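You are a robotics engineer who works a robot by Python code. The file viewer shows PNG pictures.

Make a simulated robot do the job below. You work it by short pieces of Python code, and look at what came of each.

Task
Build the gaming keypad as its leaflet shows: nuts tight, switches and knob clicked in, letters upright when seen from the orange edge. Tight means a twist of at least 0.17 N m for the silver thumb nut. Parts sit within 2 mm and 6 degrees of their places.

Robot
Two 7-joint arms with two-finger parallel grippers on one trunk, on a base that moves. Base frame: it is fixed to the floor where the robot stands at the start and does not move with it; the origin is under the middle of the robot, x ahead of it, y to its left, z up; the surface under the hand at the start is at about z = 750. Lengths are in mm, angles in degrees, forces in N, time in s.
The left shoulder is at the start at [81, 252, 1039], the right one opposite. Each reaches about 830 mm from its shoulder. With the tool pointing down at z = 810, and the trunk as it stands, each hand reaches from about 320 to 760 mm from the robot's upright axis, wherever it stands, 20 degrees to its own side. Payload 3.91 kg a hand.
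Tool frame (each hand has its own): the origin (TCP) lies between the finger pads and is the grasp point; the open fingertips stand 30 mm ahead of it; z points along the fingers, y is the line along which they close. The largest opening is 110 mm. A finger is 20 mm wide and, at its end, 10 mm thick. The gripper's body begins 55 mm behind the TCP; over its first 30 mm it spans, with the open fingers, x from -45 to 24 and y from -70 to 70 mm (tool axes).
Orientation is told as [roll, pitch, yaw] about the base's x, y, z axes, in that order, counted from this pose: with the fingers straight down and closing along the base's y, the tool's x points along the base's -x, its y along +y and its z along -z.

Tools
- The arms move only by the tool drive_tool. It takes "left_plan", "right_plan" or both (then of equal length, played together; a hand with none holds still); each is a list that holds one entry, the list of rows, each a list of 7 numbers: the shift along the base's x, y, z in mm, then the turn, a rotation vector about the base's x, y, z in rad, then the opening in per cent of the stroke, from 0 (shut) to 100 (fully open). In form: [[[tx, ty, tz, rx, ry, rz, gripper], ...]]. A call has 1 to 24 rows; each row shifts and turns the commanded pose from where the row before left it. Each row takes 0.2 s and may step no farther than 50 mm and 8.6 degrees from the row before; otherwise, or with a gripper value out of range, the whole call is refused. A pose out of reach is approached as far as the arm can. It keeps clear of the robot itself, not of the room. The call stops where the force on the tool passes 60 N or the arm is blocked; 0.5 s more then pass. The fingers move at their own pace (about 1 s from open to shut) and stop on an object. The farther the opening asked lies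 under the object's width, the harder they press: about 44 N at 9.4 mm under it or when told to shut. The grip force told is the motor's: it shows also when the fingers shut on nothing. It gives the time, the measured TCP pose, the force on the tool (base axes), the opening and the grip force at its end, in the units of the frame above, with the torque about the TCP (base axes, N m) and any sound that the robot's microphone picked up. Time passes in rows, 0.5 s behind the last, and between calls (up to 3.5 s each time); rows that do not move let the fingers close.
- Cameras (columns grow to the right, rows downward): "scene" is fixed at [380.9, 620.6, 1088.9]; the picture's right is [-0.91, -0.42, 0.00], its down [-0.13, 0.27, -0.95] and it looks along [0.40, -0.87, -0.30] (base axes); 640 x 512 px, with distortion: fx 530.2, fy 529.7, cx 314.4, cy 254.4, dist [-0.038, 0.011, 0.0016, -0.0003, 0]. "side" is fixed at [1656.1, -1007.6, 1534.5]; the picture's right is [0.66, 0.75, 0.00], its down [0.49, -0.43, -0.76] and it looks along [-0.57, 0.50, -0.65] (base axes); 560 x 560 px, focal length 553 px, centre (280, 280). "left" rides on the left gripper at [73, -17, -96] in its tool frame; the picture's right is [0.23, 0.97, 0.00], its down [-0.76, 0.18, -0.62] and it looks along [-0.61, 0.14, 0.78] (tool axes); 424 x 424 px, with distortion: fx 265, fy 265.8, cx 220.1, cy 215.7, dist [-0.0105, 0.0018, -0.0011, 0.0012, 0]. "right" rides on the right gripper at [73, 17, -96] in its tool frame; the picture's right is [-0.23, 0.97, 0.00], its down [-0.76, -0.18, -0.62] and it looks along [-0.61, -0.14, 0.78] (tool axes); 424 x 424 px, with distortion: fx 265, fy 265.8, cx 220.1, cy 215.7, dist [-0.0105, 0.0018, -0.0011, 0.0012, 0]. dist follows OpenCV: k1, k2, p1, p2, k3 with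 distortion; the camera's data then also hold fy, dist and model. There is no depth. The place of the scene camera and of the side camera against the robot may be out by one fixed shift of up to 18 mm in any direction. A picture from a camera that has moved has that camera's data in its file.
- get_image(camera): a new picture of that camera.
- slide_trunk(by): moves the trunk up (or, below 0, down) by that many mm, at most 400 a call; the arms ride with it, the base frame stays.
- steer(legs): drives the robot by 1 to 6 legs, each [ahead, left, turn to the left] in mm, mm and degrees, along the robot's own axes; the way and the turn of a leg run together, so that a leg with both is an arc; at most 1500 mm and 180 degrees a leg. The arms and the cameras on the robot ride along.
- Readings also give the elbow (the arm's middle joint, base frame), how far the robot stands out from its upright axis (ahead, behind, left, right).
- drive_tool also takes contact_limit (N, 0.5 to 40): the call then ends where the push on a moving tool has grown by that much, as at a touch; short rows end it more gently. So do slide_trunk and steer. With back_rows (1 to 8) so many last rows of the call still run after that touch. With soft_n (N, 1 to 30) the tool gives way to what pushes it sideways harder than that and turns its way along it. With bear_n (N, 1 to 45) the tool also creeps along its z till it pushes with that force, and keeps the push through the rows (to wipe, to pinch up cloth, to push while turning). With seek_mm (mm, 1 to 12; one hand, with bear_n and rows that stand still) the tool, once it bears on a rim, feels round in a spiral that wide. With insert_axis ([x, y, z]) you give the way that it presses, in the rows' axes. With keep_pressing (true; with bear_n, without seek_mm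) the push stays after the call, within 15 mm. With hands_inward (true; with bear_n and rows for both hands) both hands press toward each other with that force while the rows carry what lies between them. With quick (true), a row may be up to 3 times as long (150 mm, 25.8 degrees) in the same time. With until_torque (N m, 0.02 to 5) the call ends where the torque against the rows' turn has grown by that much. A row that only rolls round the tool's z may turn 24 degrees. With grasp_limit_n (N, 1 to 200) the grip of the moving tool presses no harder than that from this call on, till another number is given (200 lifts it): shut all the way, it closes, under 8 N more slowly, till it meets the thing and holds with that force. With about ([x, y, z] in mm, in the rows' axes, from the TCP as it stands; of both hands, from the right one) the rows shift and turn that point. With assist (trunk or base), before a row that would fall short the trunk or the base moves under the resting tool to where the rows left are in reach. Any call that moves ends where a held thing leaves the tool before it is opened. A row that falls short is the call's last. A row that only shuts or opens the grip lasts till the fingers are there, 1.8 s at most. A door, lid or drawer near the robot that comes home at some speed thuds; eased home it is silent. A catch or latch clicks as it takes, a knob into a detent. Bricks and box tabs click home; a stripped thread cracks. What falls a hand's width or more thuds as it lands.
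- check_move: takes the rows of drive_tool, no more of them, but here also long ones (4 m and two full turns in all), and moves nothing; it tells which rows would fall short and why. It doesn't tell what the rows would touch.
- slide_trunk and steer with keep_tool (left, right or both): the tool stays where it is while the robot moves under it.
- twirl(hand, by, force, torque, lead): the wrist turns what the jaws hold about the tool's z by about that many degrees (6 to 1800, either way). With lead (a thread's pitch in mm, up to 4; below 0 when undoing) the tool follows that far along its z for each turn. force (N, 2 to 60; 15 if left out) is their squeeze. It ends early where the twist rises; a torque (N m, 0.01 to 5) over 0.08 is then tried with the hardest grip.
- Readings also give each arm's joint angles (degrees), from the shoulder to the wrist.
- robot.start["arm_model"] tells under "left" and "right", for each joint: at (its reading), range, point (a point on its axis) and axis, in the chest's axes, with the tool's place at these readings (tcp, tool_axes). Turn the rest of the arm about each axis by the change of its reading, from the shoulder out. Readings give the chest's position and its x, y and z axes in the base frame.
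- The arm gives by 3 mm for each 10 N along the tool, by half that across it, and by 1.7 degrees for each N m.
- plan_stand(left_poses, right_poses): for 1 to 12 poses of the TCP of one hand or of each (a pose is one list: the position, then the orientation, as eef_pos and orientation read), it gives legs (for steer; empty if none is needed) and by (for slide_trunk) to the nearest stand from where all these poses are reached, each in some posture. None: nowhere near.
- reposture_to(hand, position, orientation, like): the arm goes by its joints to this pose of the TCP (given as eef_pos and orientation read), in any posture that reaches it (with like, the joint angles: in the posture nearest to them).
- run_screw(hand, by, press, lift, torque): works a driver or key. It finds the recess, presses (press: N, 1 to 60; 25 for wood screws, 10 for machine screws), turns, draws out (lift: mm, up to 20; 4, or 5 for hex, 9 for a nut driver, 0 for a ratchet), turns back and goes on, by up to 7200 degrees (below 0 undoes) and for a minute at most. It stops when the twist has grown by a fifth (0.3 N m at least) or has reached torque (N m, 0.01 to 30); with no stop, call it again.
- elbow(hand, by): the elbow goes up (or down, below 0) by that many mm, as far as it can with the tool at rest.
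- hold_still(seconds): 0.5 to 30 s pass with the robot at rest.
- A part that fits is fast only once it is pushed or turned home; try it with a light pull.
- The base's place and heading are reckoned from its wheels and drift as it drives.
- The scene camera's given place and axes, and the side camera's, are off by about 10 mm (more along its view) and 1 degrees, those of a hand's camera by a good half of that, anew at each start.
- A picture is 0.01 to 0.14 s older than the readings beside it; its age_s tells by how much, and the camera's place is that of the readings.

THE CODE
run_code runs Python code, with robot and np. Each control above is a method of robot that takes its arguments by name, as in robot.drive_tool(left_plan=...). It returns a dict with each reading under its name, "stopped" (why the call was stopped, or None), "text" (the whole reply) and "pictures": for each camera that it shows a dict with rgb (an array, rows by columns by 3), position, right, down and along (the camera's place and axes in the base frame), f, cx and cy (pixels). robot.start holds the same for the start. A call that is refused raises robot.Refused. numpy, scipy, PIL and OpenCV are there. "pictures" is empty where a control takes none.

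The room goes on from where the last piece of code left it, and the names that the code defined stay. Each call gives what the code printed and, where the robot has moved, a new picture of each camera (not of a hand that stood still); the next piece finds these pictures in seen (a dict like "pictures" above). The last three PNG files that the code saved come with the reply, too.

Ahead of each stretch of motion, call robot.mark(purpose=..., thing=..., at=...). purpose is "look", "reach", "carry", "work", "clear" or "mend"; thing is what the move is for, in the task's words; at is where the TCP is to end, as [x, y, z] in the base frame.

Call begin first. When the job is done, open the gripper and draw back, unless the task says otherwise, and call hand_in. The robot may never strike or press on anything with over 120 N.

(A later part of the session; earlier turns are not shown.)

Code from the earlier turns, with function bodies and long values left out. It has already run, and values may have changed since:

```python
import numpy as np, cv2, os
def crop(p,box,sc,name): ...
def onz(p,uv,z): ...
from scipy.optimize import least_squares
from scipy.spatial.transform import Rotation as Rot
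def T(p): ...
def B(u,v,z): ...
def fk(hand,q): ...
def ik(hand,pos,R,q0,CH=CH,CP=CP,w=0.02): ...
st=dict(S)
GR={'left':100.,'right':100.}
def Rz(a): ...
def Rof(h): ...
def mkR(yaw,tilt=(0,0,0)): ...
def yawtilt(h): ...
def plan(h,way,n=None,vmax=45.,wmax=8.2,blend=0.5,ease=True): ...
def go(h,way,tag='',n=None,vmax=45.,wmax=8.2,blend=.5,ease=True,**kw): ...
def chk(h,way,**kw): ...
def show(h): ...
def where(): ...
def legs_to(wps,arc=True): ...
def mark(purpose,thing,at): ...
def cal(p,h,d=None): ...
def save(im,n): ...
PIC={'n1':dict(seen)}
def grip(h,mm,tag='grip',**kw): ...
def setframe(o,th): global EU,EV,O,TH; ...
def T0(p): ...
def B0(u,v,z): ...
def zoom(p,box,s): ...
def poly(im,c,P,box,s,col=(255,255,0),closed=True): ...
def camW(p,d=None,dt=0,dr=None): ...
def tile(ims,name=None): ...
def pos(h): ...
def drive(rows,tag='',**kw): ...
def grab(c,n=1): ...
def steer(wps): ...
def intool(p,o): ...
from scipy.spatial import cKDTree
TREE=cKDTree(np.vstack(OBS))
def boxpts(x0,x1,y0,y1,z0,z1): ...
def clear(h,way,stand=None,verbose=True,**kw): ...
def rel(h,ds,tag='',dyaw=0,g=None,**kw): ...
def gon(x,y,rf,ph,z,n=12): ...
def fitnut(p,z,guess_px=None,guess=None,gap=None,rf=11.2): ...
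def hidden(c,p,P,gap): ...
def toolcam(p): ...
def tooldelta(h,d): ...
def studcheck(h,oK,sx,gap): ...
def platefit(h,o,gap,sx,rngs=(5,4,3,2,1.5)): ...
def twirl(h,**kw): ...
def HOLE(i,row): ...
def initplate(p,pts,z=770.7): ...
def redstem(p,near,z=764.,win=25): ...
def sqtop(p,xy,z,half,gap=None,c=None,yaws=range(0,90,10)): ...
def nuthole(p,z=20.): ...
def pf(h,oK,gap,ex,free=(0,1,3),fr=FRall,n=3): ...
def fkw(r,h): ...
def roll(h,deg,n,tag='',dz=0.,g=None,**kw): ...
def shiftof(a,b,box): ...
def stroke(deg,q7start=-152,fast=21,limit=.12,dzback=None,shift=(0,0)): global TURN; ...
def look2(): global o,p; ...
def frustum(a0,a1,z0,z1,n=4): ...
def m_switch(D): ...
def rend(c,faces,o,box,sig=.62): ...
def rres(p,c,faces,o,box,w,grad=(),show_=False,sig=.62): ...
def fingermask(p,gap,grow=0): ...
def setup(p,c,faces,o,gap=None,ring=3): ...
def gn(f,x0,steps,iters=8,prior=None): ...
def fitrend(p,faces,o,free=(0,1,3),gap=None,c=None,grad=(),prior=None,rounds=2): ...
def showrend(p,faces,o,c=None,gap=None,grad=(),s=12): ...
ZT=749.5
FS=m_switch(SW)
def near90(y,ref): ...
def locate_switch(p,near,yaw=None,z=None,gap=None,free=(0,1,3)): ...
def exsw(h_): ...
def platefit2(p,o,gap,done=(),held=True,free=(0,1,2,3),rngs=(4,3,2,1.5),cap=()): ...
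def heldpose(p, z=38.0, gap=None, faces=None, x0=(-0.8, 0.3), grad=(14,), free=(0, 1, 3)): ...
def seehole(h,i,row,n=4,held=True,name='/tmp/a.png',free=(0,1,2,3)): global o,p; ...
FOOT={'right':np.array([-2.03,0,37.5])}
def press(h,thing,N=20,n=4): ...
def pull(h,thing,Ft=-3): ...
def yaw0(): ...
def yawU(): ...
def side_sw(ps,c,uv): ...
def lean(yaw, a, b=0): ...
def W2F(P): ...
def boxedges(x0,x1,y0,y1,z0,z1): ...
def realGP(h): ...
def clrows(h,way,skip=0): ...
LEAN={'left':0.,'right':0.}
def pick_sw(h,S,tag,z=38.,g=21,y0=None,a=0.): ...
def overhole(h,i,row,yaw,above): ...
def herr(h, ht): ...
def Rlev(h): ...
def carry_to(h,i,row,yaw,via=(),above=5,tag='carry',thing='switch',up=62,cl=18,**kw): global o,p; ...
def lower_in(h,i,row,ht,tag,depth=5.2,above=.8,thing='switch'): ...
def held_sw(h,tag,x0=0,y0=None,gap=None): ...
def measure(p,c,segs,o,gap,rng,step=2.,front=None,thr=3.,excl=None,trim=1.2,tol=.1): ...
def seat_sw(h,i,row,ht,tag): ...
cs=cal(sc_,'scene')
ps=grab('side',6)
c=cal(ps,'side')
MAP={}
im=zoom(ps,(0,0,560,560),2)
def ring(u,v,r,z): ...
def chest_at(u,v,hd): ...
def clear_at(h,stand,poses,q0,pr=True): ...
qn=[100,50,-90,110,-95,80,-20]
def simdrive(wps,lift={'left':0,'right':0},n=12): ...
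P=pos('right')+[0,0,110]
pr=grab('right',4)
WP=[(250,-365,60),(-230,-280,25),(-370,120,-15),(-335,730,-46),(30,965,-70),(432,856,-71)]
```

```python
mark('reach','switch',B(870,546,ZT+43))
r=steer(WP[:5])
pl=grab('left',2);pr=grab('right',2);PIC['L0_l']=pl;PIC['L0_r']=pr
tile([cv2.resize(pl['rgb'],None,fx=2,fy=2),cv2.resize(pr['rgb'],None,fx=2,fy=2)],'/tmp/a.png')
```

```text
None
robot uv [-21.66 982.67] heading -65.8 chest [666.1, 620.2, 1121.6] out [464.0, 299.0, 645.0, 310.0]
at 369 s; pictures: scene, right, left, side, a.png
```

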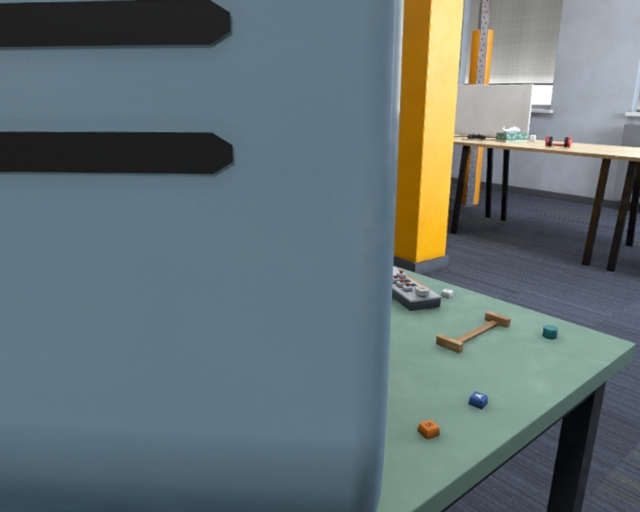

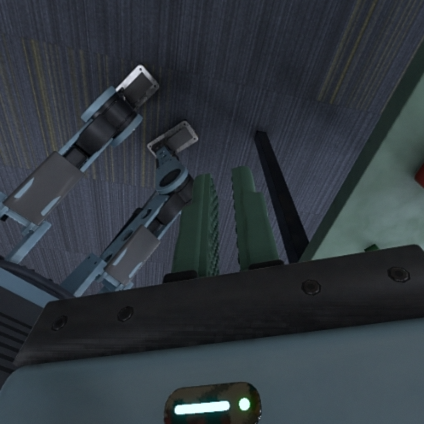

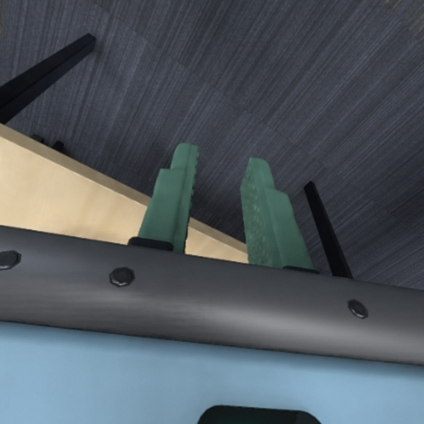

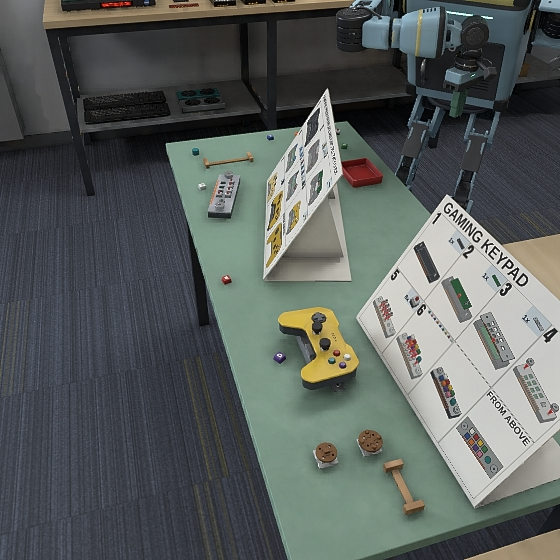

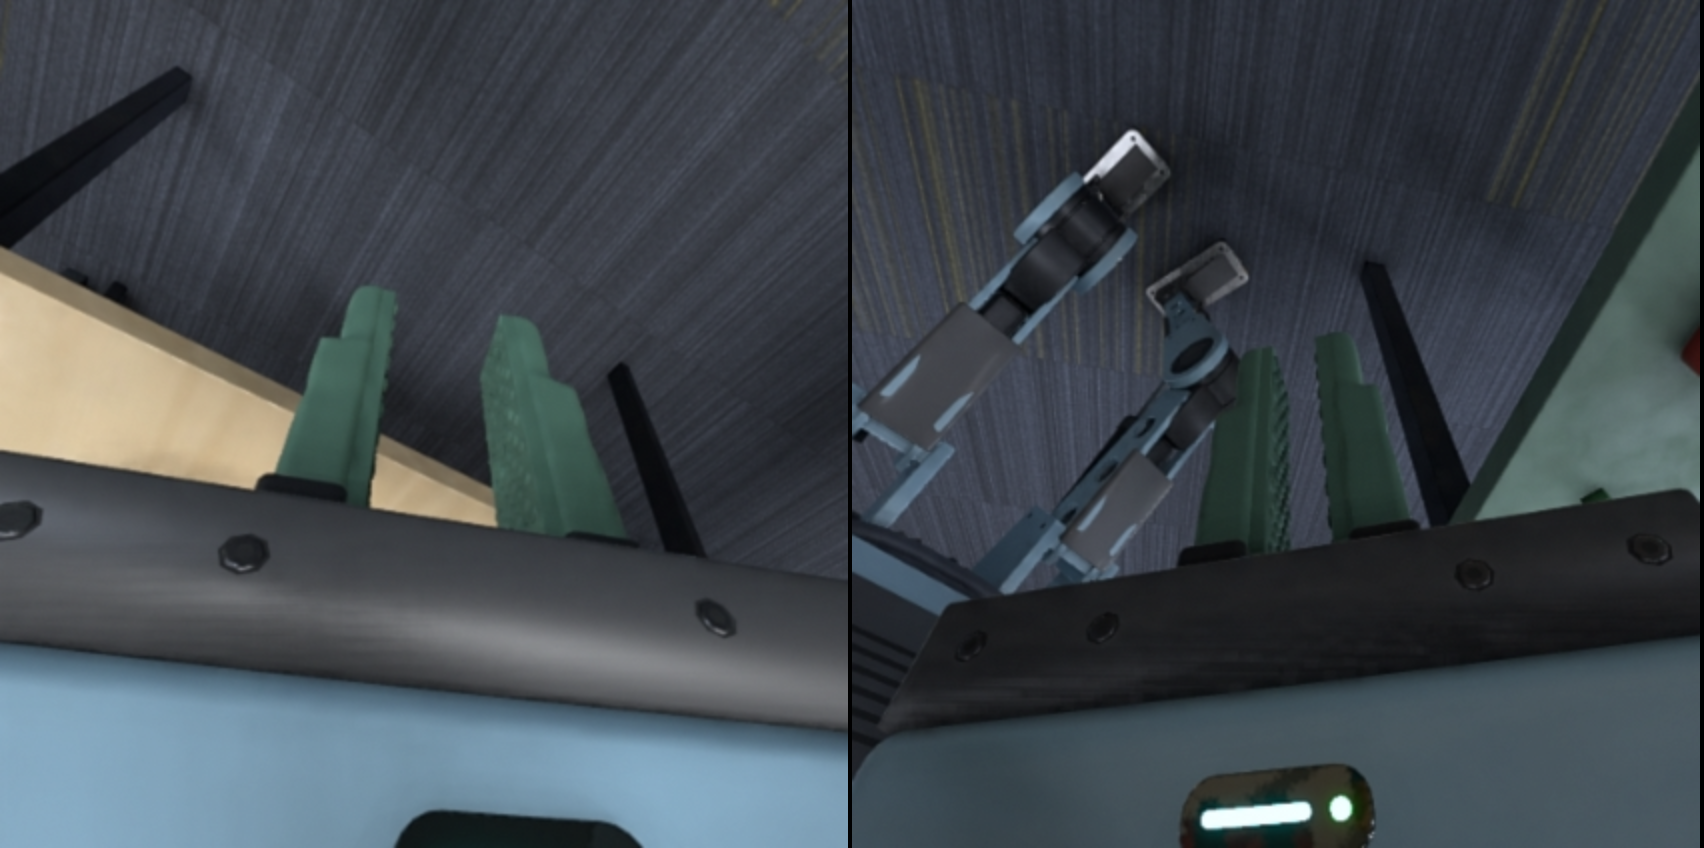

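```python
cr=camW(pr)
ims=[]
im=zoom(pr,(230,0,424,280),3)
poly(im,cr,np.array([B(u,597,ZT) for u in np.linspace(0,500,20)]),(230,0,424,280),3,(255,255,0),False)
ims.append(im)
print('edge',[T(onz(cr,q,ZT)).round(1) for q in((424,60),(312,258))],'green',T(onz(cr,(372,247),ZT+5)),'leg',T(onz(cr,(261,132),0)))
cl_=camW(pl);print('desk legs',T(onz(cl_,(92,39),0)),T(onz(cl_,(310,184),0)),'desk edge',T(onz(cl_,(0,137),745)),T(onz(cl_,(150,208),745)))
ps=grab('side',2);c=cal(ps,'side');box=(420,30,500,130);im=zoom(ps,box,8)
for a,b in boxedges(-10,10,-16,16,-55,30): poly(im,c,W2F(np.linspace(a,b,4)@Rof('right').T+pos('right')),box,8,(255,255,0),False)
ims.append(im);tile(ims,'/tmp/a.png')
```

```text
edge [array([372.9, 640.1, 749.5]), array([107.2, 620.8, 749.5])] green [153.68 550.56 754.5 ] leg [ 21.78 574.81   0.  ]
desk legs [768.78 684.05   0.  ] [ 720.86 1700.41    0.  ] desk edge [699.77 830.37 745.  ] [ 688.68 1025.81  745.  ]
at 369 s; pictures: a.png
```

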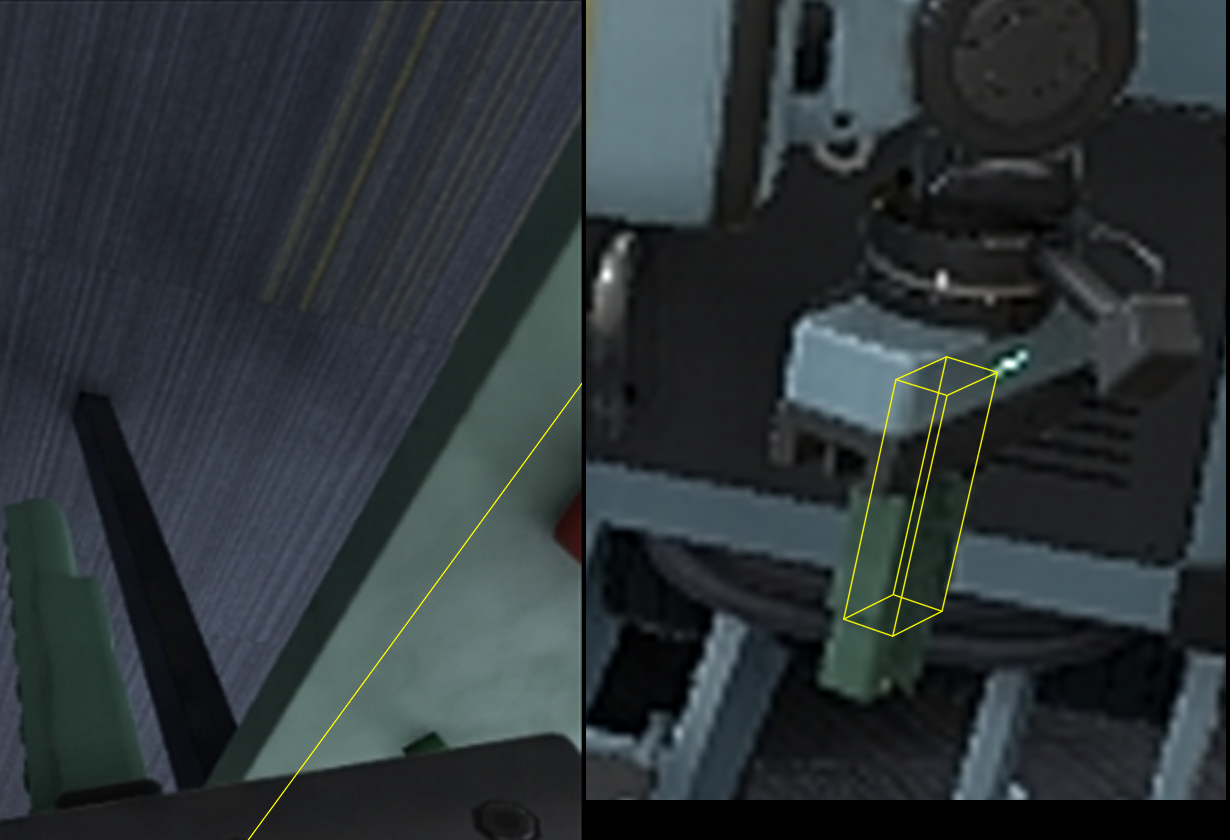

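```python
def refit(points=(),lines=(),apply=True):
    # points: (table uv, odometry xy, weight); lines: (axis index, value, odometry xy, weight)
    d=B(100,0,0)-B(0,0,0);x0=np.r_[B(0,0,0)[:2],np.arctan2(d[1],d[0])]
    def f(x):
        R=Rz(np.degrees(x[2]))[:2,:2];r=[]
        for a,b,w in points:r+=list(w*(R.T@(np.array(b[:2])-x[:2])-np.array(a[:2])))
        for k,v,b,w in lines:r.append(w*((R.T@(np.array(b[:2])-x[:2]))[k]-v))
        return r
    s=least_squares(f,x0,x_scale=[1,1,.001]);print('frame',s.x[:2].round(1),np.degrees(s.x[2]).round(2),'res',np.round(s.fun,1))
    if apply:setframe(s.x[:2],s.x[2]);where()
P1=onz(cr,(423,69),ZT);P2=onz(cr,(311.5,259),ZT)
refit([((52,550),onz(cr,(261,132),0),.5),((174,523),onz(cr,(372,247),ZT+5),.5)],[(1,597,P1,1),(1,597,P2,1),(0,738,onz(cl_,(0,137),745),.4),(0,740,onz(cl_,(150,208),745),.4)])
print(yawU())
HL=-46.5+yawU()
simdrive([(432,858,HL)])
```

```text
frame [ 270.2 -219.7] -21.45 res [-2.   2.3  2.2  0.1 -0.1 -1.2  0.3 -0.7]
robot uv [ 26.75 964.26] heading -65.8 chest [666.1, 620.2, 1121.6] out [464.0, 299.0, 645.0, 310.0]
-21.448876352660935
leg 360 214 -2 min table dist 261
{'desk': 303, 'left arm': 377, 'left hand': 352, 'right arm': 46, 'right hand': 216}
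at 369 s; pictures: none, as the robot has not moved
```

```python
mark('reach','switch',B(870,546,ZT+43))
r=steer([(432,858,HL)])
pl=grab('left',2);pr=grab('right',3);PIC['L1_l']=pl;PIC['L1_r']=pr
show('left');show('right')
tile([cv2.resize(pl['rgb'],None,fx=2,fy=2),cv2.resize(pr['rgb'],None,fx=2,fy=2)],'/tmp/a.png')
```

```text
None
robot uv [424.2  859.98] heading -67.7 chest [1000.2, 376.3, 1120.5] out [464.0, 299.0, 646.0, 310.0]
left uvz [946.69 843.93 953.72] yaw -2.8 tilt [0. 0.] F [0.4, 0.0, -0.7] Tq [0.0, -0.04, -0.02] gap 25.9 grip 0.0 q [76.1, 75.8, -35.8, 130.2, -89.7, 105.5, -65.6] elbow [ 947.24 1143.26 1061.6 ]
right uvz [718.27 660.76 918.59] yaw -178.9 tilt [-0.31  0.29] F [0.4, -0.4, 0.2] Tq [-0.01, 0.02, -0.02] gap 10.9 grip 0.1 q [114.2, 1.2, -86.7, 107.4, -93.5, 94.7, 37.4] elbow [ 539.21  411.37 1086.4 ]
at 372 s; pictures: scene, right, left, side, a.png
```

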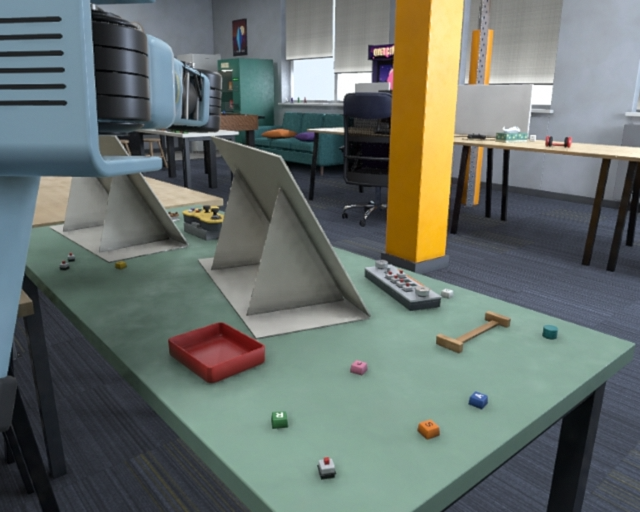

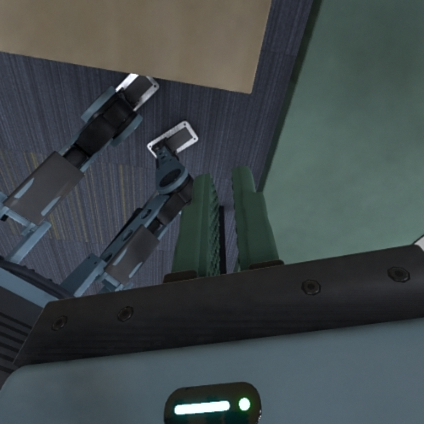

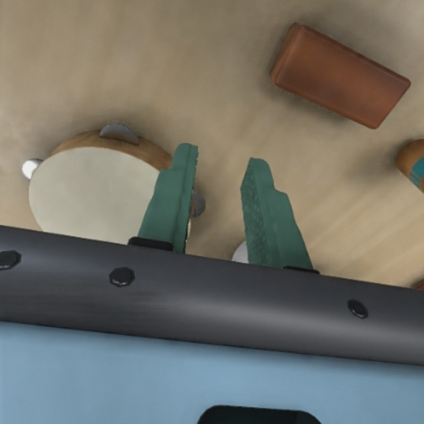

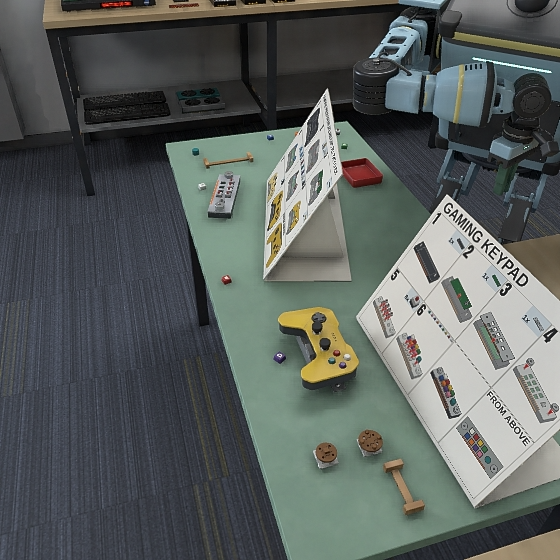

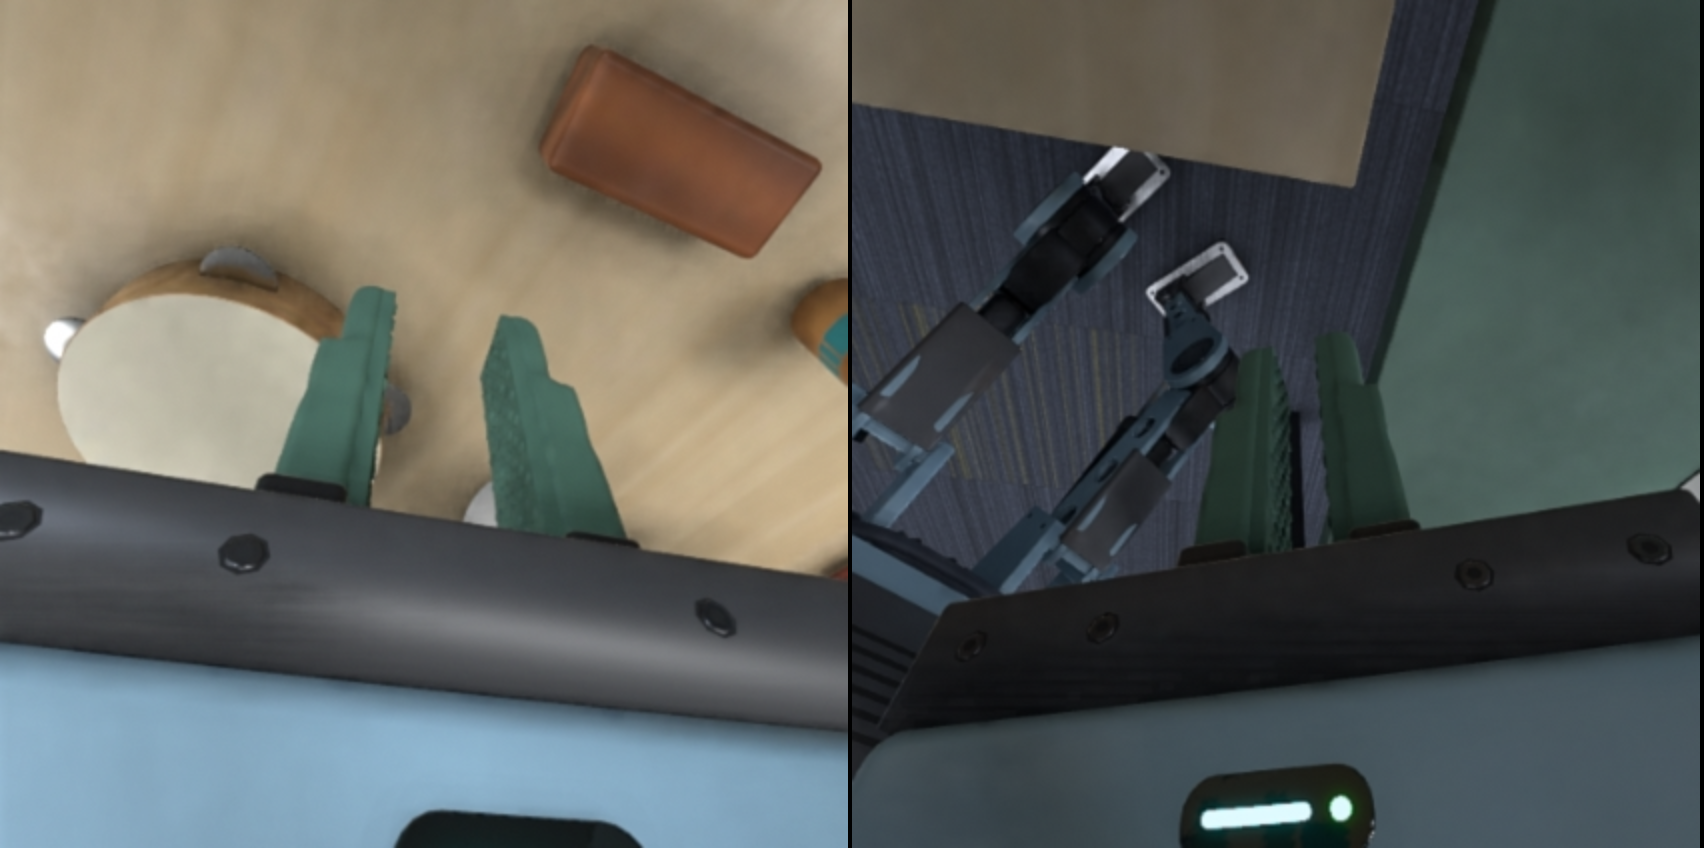

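```python
cr=camW(pr)
print('desk corner',T(onz(cr,(250.5,93),745)),'edge',T(onz(cr,(321,0),ZT)),T(onz(cr,(265,186),ZT)),'desk edge',T(onz(cr,(0,52),745)))
GP=realGP('right')
S7=np.r_[B(872,545,ZT),40+yawU()];y=near90(S7[3],-170)
w=[dict(p=np.r_[S7[:2],ZT+95],yaw=y,tilt=[0,0,0],g=11,r=25),dict(p=np.r_[S7[:2],ZT+70])]
b=clear('right',w);t=chk('right',w);print(t)
assert 'every row' in t and min(v[0] for v in b.values())>35
mark('reach','switch',np.r_[S7[:2],ZT+43])
go('right',w,'s7_pre');show('right')
pr=grab('right',4);PIC['s7_pre']=pr
S7,e=locate_switch(pr,S7,yaw=y,gap=pr['gap']);print(T(S7[:3]),S7[3],e,intool(pr,S7))
tile([showrend(pr,FS,S7,gap=pr['gap'],grad=(14,)),cv2.resize(pr['rgb'],None,fx=2,fy=2)],'/tmp/a.png')
```

```text
desk corner [736.72 634.66 745.  ] edge [815.13 595.08 749.5 ] [637.18 593.82 749.5 ] desk edge [736.09 866.87 745.  ]
right clearance {'upper': (55, 1), 'elbow': (46, 1), 'fore': (65, 6), 'wrist': (77, 5), 'body': (85, 5), 'fing': (111, 6)} of 7 ik err 0.0 q [108.0, -10.0, -92.0, 55.0, -99.0, 84.0, -20.0] elbow [ 576.  469. 1049.]
every row is in reach
right uvz [872.28 543.71 819.64] yaw -161.7 tilt [-0.06  0.19] F [0.2, -0.8, 0.0] Tq [0.03, 0.0, -0.02] gap 10.9 grip 0.1 q [107.8, -10.5, -92.2, 54.3, -98.9, 83.7, -20.4] elbow [ 574.2   471.09 1050.7 ]
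[886.31 538.37 749.5 ] -162.0121712379108 7.264058751970654 [ 7.09 12.67 69.72]
at 374 s; pictures: scene, right, side, a.png
```

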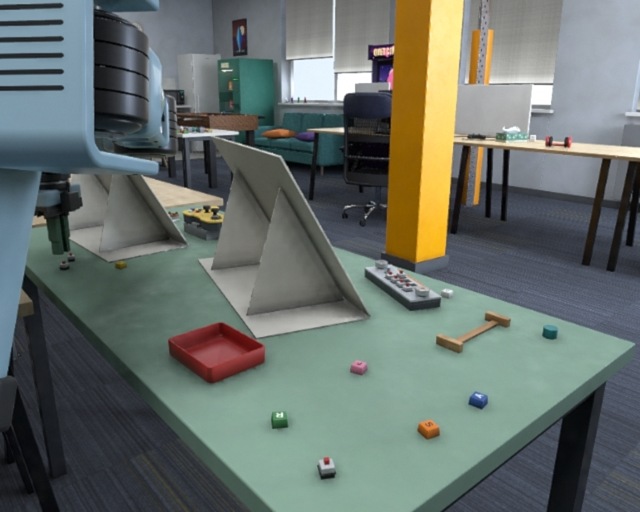

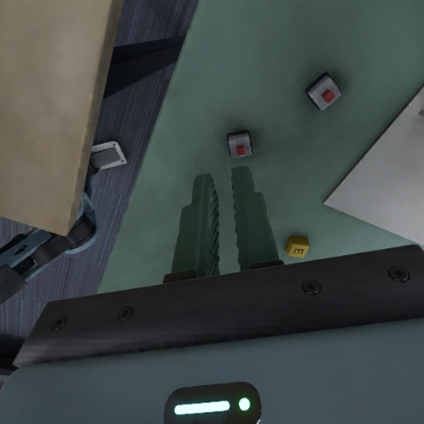

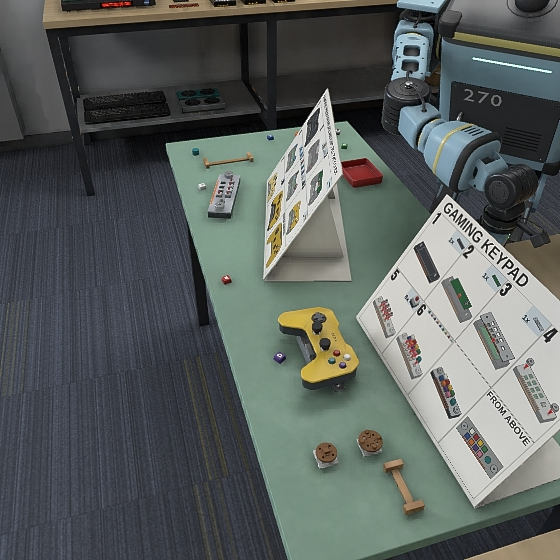

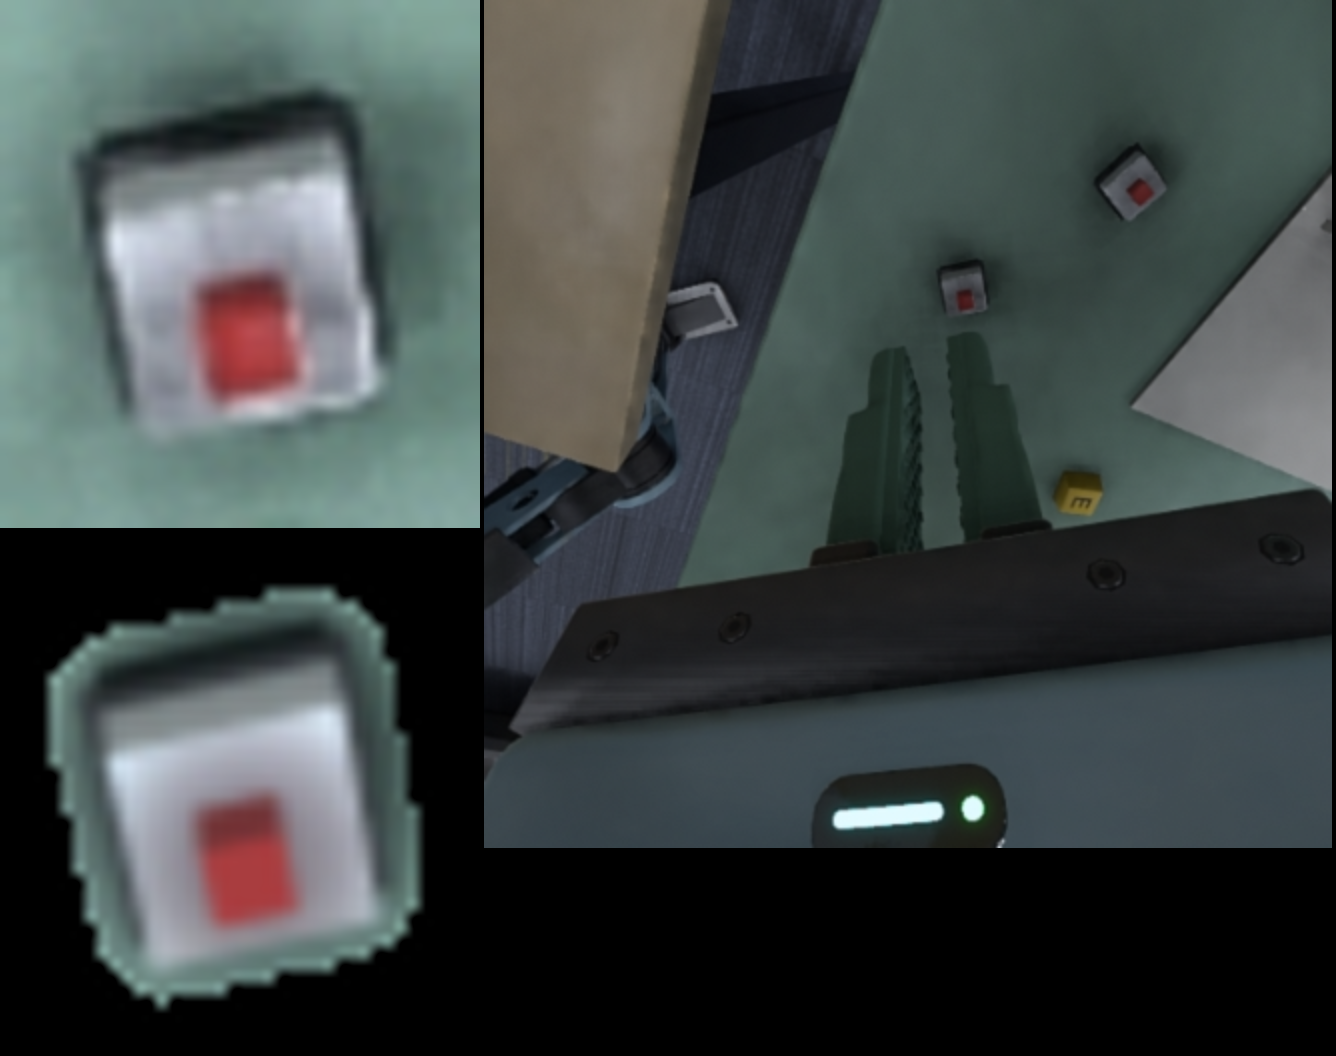

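```python
cr=camW(pr);g8=onz(cr,(327.5,96),ZT+16)
S8,e=locate_switch(pr,g8,gap=pr['gap']);print('s8',T(S8[:3]),(S8[3]-yawU())%90,e,'l2nb',T(onz(cr,(324,203),ZT+2)),'yellow',T(onz(cr,(298.5,250.5),ZT+10)))
def pick_stem(h,S,tag,y0=None):
    y0={'left':.4,'right':0.}[h] if y0 is None else y0
    yaw=near90(S[3],yawtilt(h)[0]);R=mkR(yaw)
    G=np.r_[S[:2],ZT+42.3]-R@[-.2,y0,0]
    mark('reach','switch',G)
    go(h,[dict(p=G+[0,0,14],yaw=yaw,tilt=[0,0,0],g=9.3,r=6),dict(p=G+[0,0,7])],tag+'_d1',vmax=14)
    q=grab(h,3);S,e=locate_switch(q,S,yaw=yaw,gap=q['gap']);it=intool(q,S);print('in tool',it.round(2),S[3]-yawtilt(h)[0])
    l=R@np.r_[(it[:2]-[-.2,y0])*.75,0];dz=it[2]-42.0
    if np.linalg.norm(l)>2.5: print('too far');return None
    rel(h,[l+[0,0,-1.5]]+[[0,0,-(dz-1.5)/3]]*3,tag+'_d2',contact_limit=2.5);show(h)
    q=grab(h,4);PIC[tag+'_open']=q;Sb,e=locate_switch(q,S,yaw=yaw,gap=q['gap']);it=intool(q,Sb);print('in tool',it.round(2))
    if abs(it[1]-y0)>2.5 or not 41<it[2]<44.8: print('NOT CLOSING');return None
    grip(h,0);show(h)
    q=grab(h,4);PIC[tag+'_held']=q;Sh,e=fitrend(q,FS,Sb,grad=(14,),gap=q['gap']);ih=intool(q,Sh);print('held',ih.round(2),Sh[3]-yawtilt(h)[0])
    x0={'left':188,'right':190}[h];y0_={'left':135,'right':145}[h]
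    tile([zoom(PIC[tag+'_open'],(x0,y0_,x0+70,y0_+70),10),zoom(q,(x0,y0_,x0+70,y0_+70),10)],'/tmp/a.png')
    FOOT[h]=np.array([(it[0]+ih[0])/2+.55,y0,43.]);LEAN[h]=0.;return FOOT[h]
print(pick_stem('right',S7,'s7'))
```

```text
s8 [936.92 509.71 749.5 ] 71.89531221624277 5.693502896412743 l2nb [871.25 451.94 751.5 ] yellow [823.66 443.82 759.5 ]
in tool [-1.04  0.59 49.24] -2.4018277666418726
STOPPED: stopped in row 4 (right hand): the force on the tool changed by as much as was asked; the commanded pose now lies on the row's line, as far along as the tool got
right uvz [886.29 539.23 792.69] yaw -161.6 tilt [ 0.22 -0.35] F [0.5, 0.9, -0.7] Tq [0.03, 0.01, 0.04] gap 10.9 grip 0.0 q [105.2, -14.5, -93.0, 44.4, -99.4, 80.6, -25.9] elbow [ 585.28  495.11 1032.9 ]
in tool [-0.94  0.59 42.98]
right uvz [886.32 538.9  792.59] yaw -161.6 tilt [ 0.22 -0.35] F [-0.8, 0.5, 0.9] Tq [0.0, -0.02, -0.02] gap 3.8 grip 44.0 q [105.2, -14.5, -93.0, 44.4, -99.4, 80.7, -25.9] elbow [ 585.28  495.11 1032.9 ]
held [-0.89  0.29 43.03] -0.8947386805535302
[-0.37  0.   43.  ]
at 377 s; pictures: scene, right, side, a.png
```

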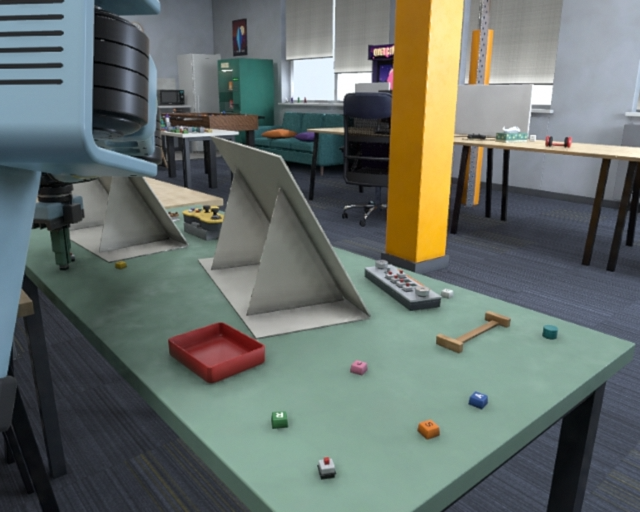

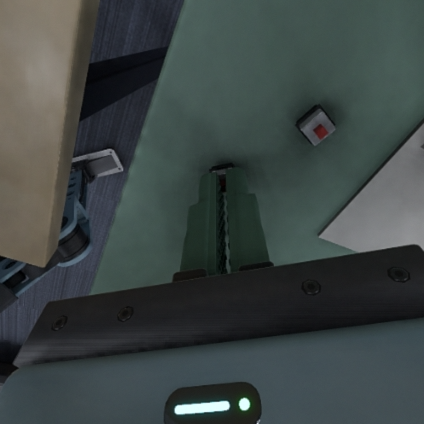

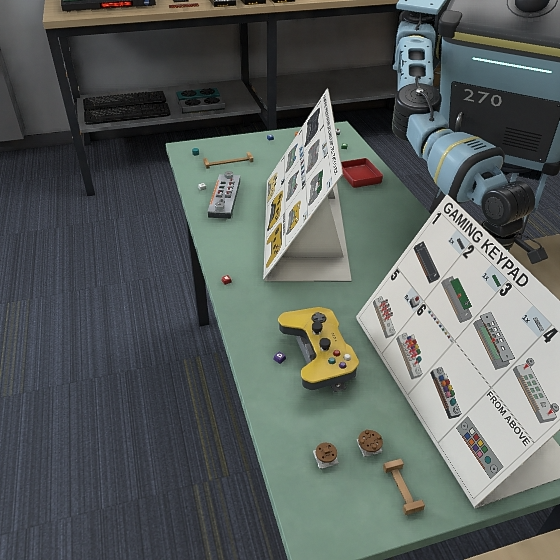

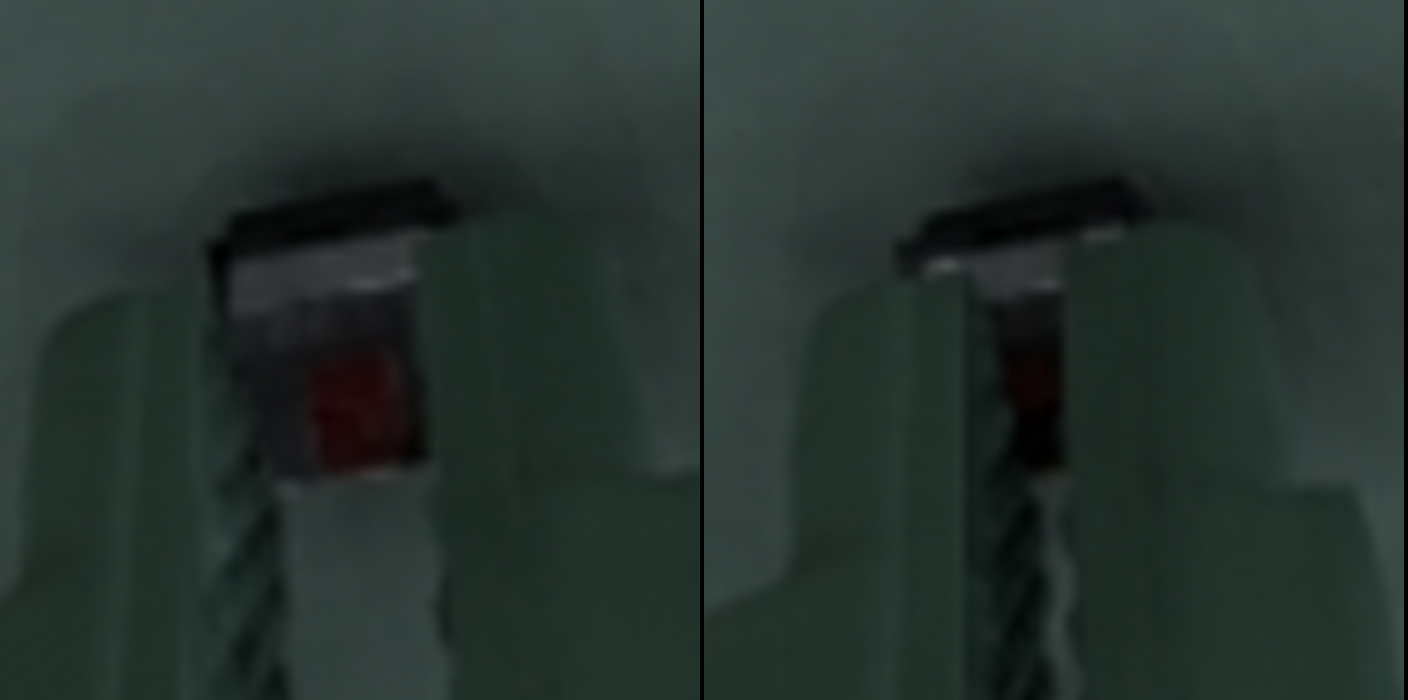

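```python
q=PIC['s7_held'];S8,e=locate_switch(q,S8,yaw=S8[3],gap=q['gap']);print(T(S8[:3]),(S8[3]-yawU())%90,e)
y8=near90(S8[3],-30)
wr=[dict(d=[0,0,60],r=40),dict(p=B(722,658,925),yaw=-150,tilt=[0,0,0])]
wl=[dict(p=B(945,700,945),r=60),dict(p=B(938,545,885),yaw=y8,tilt=[0,0,0],g=10,r=40),dict(p=np.r_[S8[:2],ZT+72])]
GP=realGP('right');b1=clear('right',wr);GP=realGP('left');b2=clear('left',wl)
rr_=plan('right',wr);rl=plan('left',wl,vmax=36);print(len(rr_),len(rl))
rl=[[0,0,0,0,0,0,GR['left']]]*2+rl
rr_=rr_+[[0,0,0,0,0,0,0.]]*(len(rl)-len(rr_))
def handgap(rl,rr_):
    Pl,Rl,Pr,Rr=pos('left'),Rof('left'),pos('right'),Rof('right');out=[]
    ext=lambda h:np.vstack([realGP(h),boxpts(-10,10,-20,20,-50,44),boxpts(-50,50,-50,50,-220,-135)])
    for a,b in zip(rl,rr_):
        Pl=Pl+a[:3];Rl=Rot.from_rotvec(a[3:6]).as_matrix()@Rl;Pr=Pr+b[:3];Rr=Rot.from_rotvec(b[3:6]).as_matrix()@Rr
        out.append(round(cKDTree(ext('left')@Rl.T+Pl).query(ext('right')@Rr.T+Pr)[0].min()))
    return out
print(handgap(rl,rr_));print(robot.check_move(left_plan=[rl],right_plan=[rr_])['text'])
```

```text
[937.08 509.09 749.5 ] 72.02610429148132 7.732469235208198
right clearance {'upper': (59, 5), 'elbow': (50, 5), 'fore': (58, 0), 'wrist': (70, 0), 'body': (75, 0), 'fing': (101, 0)} of 8 ik err 0.0 q [116.0, 1.0, -87.0, 107.0, -92.0, 94.0, 8.0] elbow [ 539.  410. 1094.]
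left clearance {'upper': (345, 10), 'elbow': (336, 10), 'fore': (76, 10), 'wrist': (40, 10), 'body': (33, 10), 'fing': (49, 10)} of 11 ik err 0.0 q [96.0, 18.0, -67.0, 69.0, -116.0, 96.0, -106.0] elbow [919. 817. 994.]
8 12
[175, 168, 129, 81, 24, 14, 49, 61, 63, 72, 86, 98, 107, 113]
every row is in reach
at 377 s; pictures: scene, side
```

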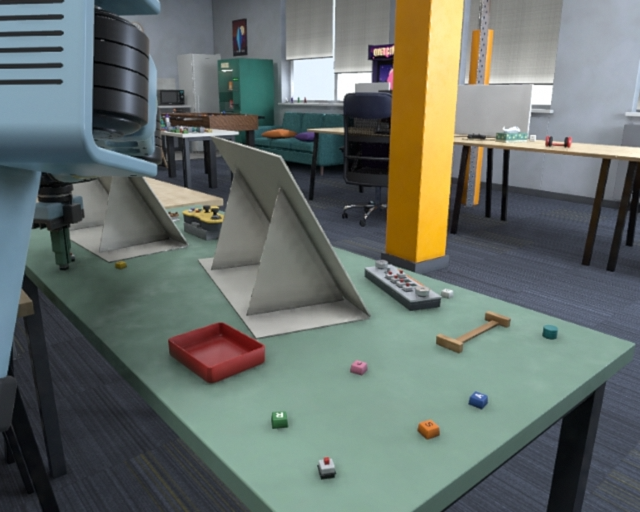

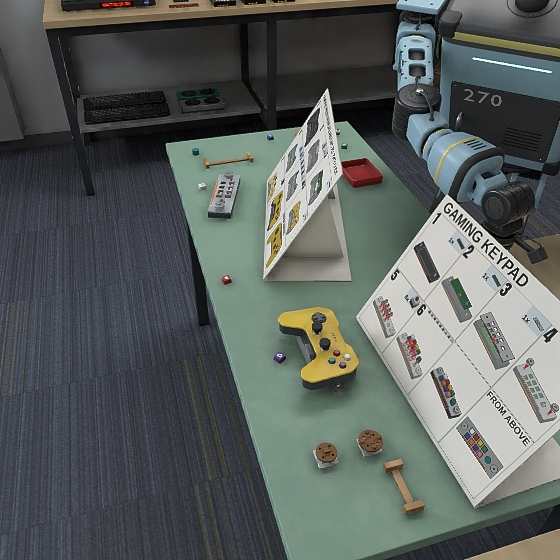

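```python
print('rib foot',T(onz(camW(PIC['s7_pre']),(419,113),ZT+3)))
D_=TREE.data;m=(D_[:,0]>860)&(D_[:,0]<1050)&(D_[:,1]>430)&(D_[:,2]>765);print(np.unique(D_[m][:,0].round(-1)),D_[m][:,1].max())
clear('left',wl+[dict(p=np.r_[S8[:2],ZT+43])])
rr_=plan('right',wr);rl=[[0,0,0,0,0,0,GR['left']]]*5+plan('left',wl,vmax=38)
rr_=rr_+[[0,0,0,0,0,0,0.]]*(len(rl)-len(rr_));hg=handgap(rl,rr_);print(hg)
assert min(hg)>55
mark('reach','switch',np.r_[S8[:2],ZT+43])
drive({'left':rl,'right':rr_},'s8_pre');show('left');show('right')
pl=grab('left',4);PIC['s8_pre']=pl
S8,e=locate_switch(pl,S8,yaw=y8,gap=pl['gap']);print(T(S8[:3]),S8[3],e,intool(pl,S8))
tile([showrend(pl,FS,S8,gap=pl['gap'],grad=(14,)),cv2.resize(pl['rgb'],None,fx=2,fy=2)],'/tmp/a.png')
```

```text
rib foot [954.03 445.04 752.5 ]
[950.] 448.10526315789474
left clearance {'upper': (345, 9), 'elbow': (336, 9), 'fore': (76, 9), 'wrist': (40, 9), 'body': (24, 10), 'fing': (39, 10)} of 11 ik err 0.0 q [94.0, 17.0, -68.0, 67.0, -118.0, 93.0, -107.0] elbow [914. 817. 982.]
[175, 168, 147, 132, 104, 77, 54, 49, 51, 59, 61, 63, 72, 86, 98, 107, 113]
Traceback (most recent call last):
  File "code134", line 6, in <module>
    assert min(hg)>55
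           ^^^^^^^^^^
AssertionError
at 377 s; pictures: none, as the robot has not moved
```

```python
wl=[dict(p=B(975,690,945),r=70),dict(p=B(942,545,885),yaw=y8,tilt=[0,0,0],g=10,r=40),dict(p=np.r_[S8[:2],ZT+72])]
clear('left',wl)
rr_=plan('right',wr);rl=[[0,0,0,0,0,0,GR['left']]]*4+plan('left',wl,vmax=38)
rr_=rr_+[[0,0,0,0,0,0,0.]]*(len(rl)-len(rr_));hg=handgap(rl,rr_);print(hg)
assert min(hg)>50
mark('reach','switch',np.r_[S8[:2],ZT+43])
drive({'left':rl,'right':rr_},'s8_pre');show('left');show('right')
pl=grab('left',4);PIC['s8_pre']=pl
S8,e=locate_switch(pl,S8,yaw=y8,gap=pl['gap']);print(T(S8[:3]),S8[3],e,intool(pl,S8))
tile([showrend(pl,FS,S8,gap=pl['gap'],grad=(14,)),cv2.resize(pl['rgb'],None,fx=2,fy=2)],'/tmp/a.png')
```

```text
left clearance {'upper': (345, 10), 'elbow': (336, 10), 'fore': (76, 10), 'wrist': (40, 10), 'body': (33, 10), 'fing': (49, 10)} of 11 ik err 0.0 q [95.0, 17.0, -66.0, 69.0, -117.0, 96.0, -106.0] elbow [918. 816. 992.]
[175, 168, 147, 132, 87, 56, 58, 72, 83, 83, 79, 81, 90, 100, 108, 113]
left uvz [937.03 510.72 822.76] yaw -39.7 tilt [ 0.08 -0.06] F [0.5, 0.7, 0.4] Tq [-0.01, -0.03, -0.01] gap 10.1 grip 0.1 q [101.8, 19.6, -78.1, 69.5, -107.2, 89.9, -103.9] elbow [ 932.32  819.16 1018.9 ]
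right uvz [719.36 657.69 924.58] yaw -150.4 tilt [-0.12 -0.19] F [0.3, 0.5, 0.4] Tq [0.03, -0.01, -0.01] gap 3.8 grip 44.1 q [115.6, 1.7, -86.5, 107.6, -92.3, 94.2, 8.6] elbow [ 536.41  408.65 1094.  ]
[938.09 510.7  749.5 ] -38.74456627113024 3.994333096204909 [-1.46  0.3  72.51]
at 380 s; pictures: scene, right, left, side, a.png
```

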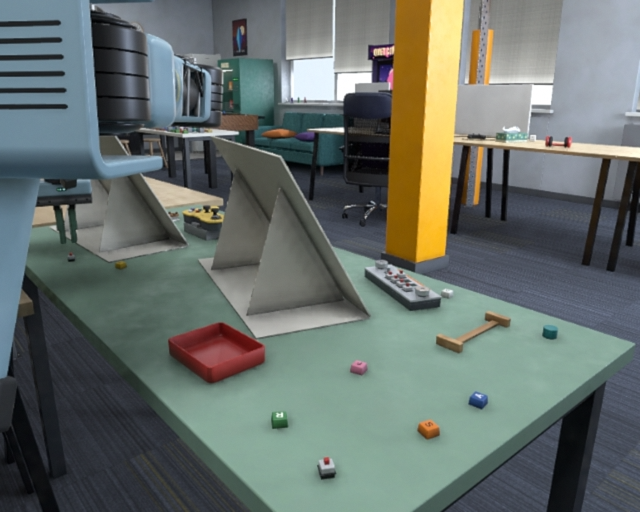

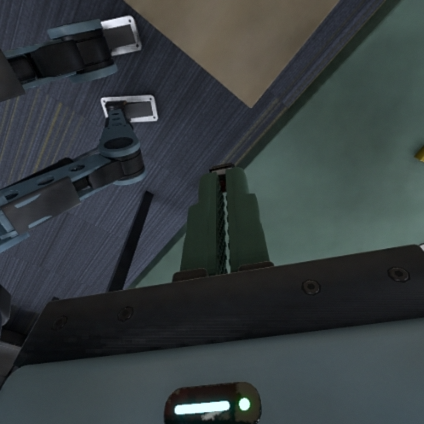

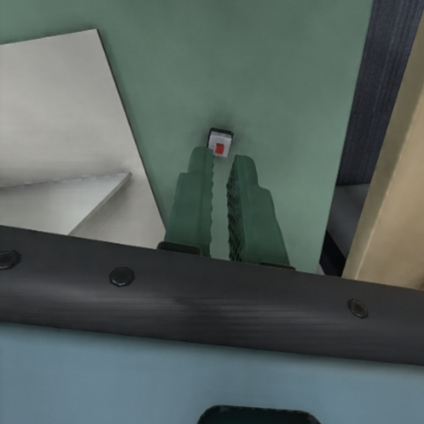

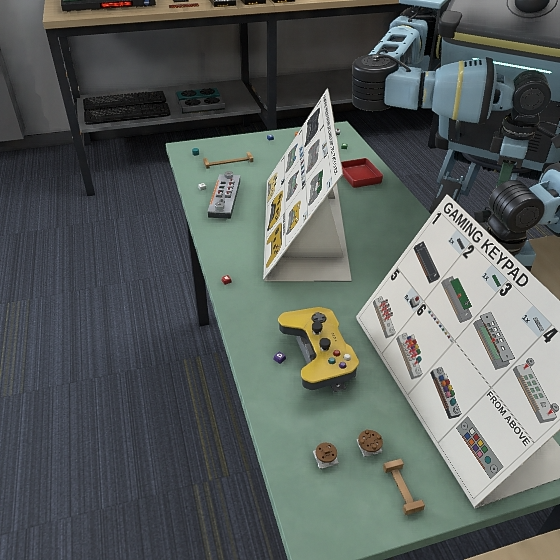

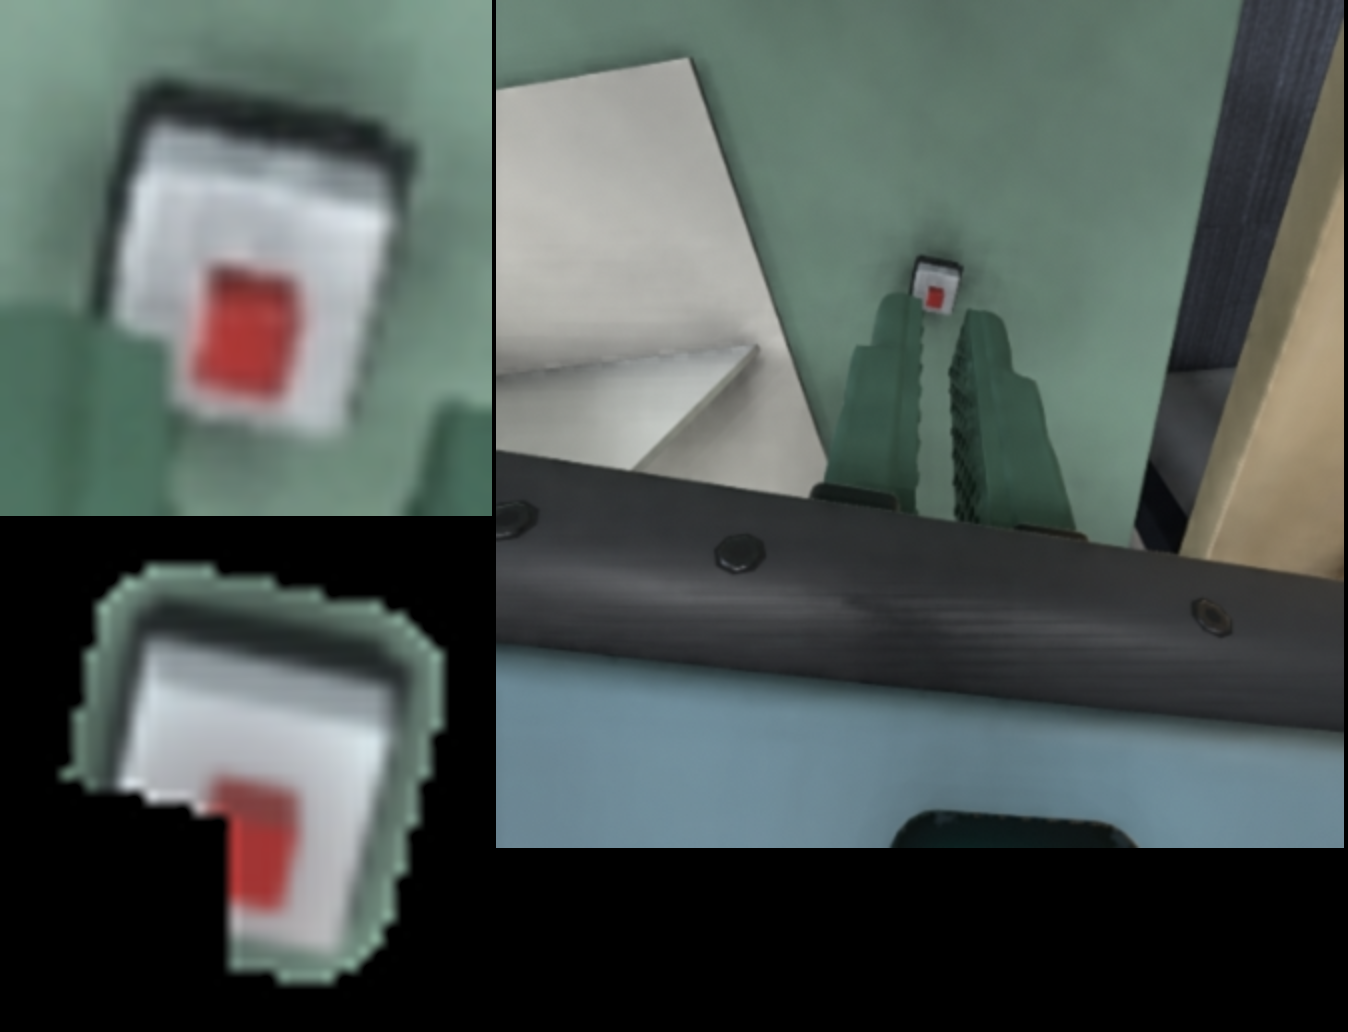

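```python
print(pick_stem('left',S8,'s8'))
```

```text
in tool [ 0.16  2.17 50.03] 0.11405633182879882
STOPPED: stopped in row 4 (left hand): the force on the tool changed by as much as was asked; the commanded pose now lies on the row's line, as far along as the tool got
left uvz [937.72 510.88 792.99] yaw -38.8 tilt [ 0.16 -0.13] F [0.0, -0.4, -0.2] Tq [0.0, 0.01, 0.0] gap 10.1 grip 0.1 q [99.6, 18.7, -79.1, 66.9, -108.6, 86.9, -104.2] elbow [ 927.61  816.66 1008.4 ]
in tool [-0.24  0.65 43.32]
left uvz [937.94 511.   792.88] yaw -38.8 tilt [ 0.16 -0.13] F [0.1, 0.0, 0.1] Tq [0.03, -0.03, -0.01] gap 3.7 grip 44.1 q [99.6, 18.7, -79.1, 66.9, -108.6, 86.9, -104.2] elbow [ 927.61  816.66 1008.4 ]
held [ 0.07  0.6  43.38] 0.6613082625191495
[ 0.47  0.4  43.  ]
at 383 s; pictures: scene, left, side, a.png
```

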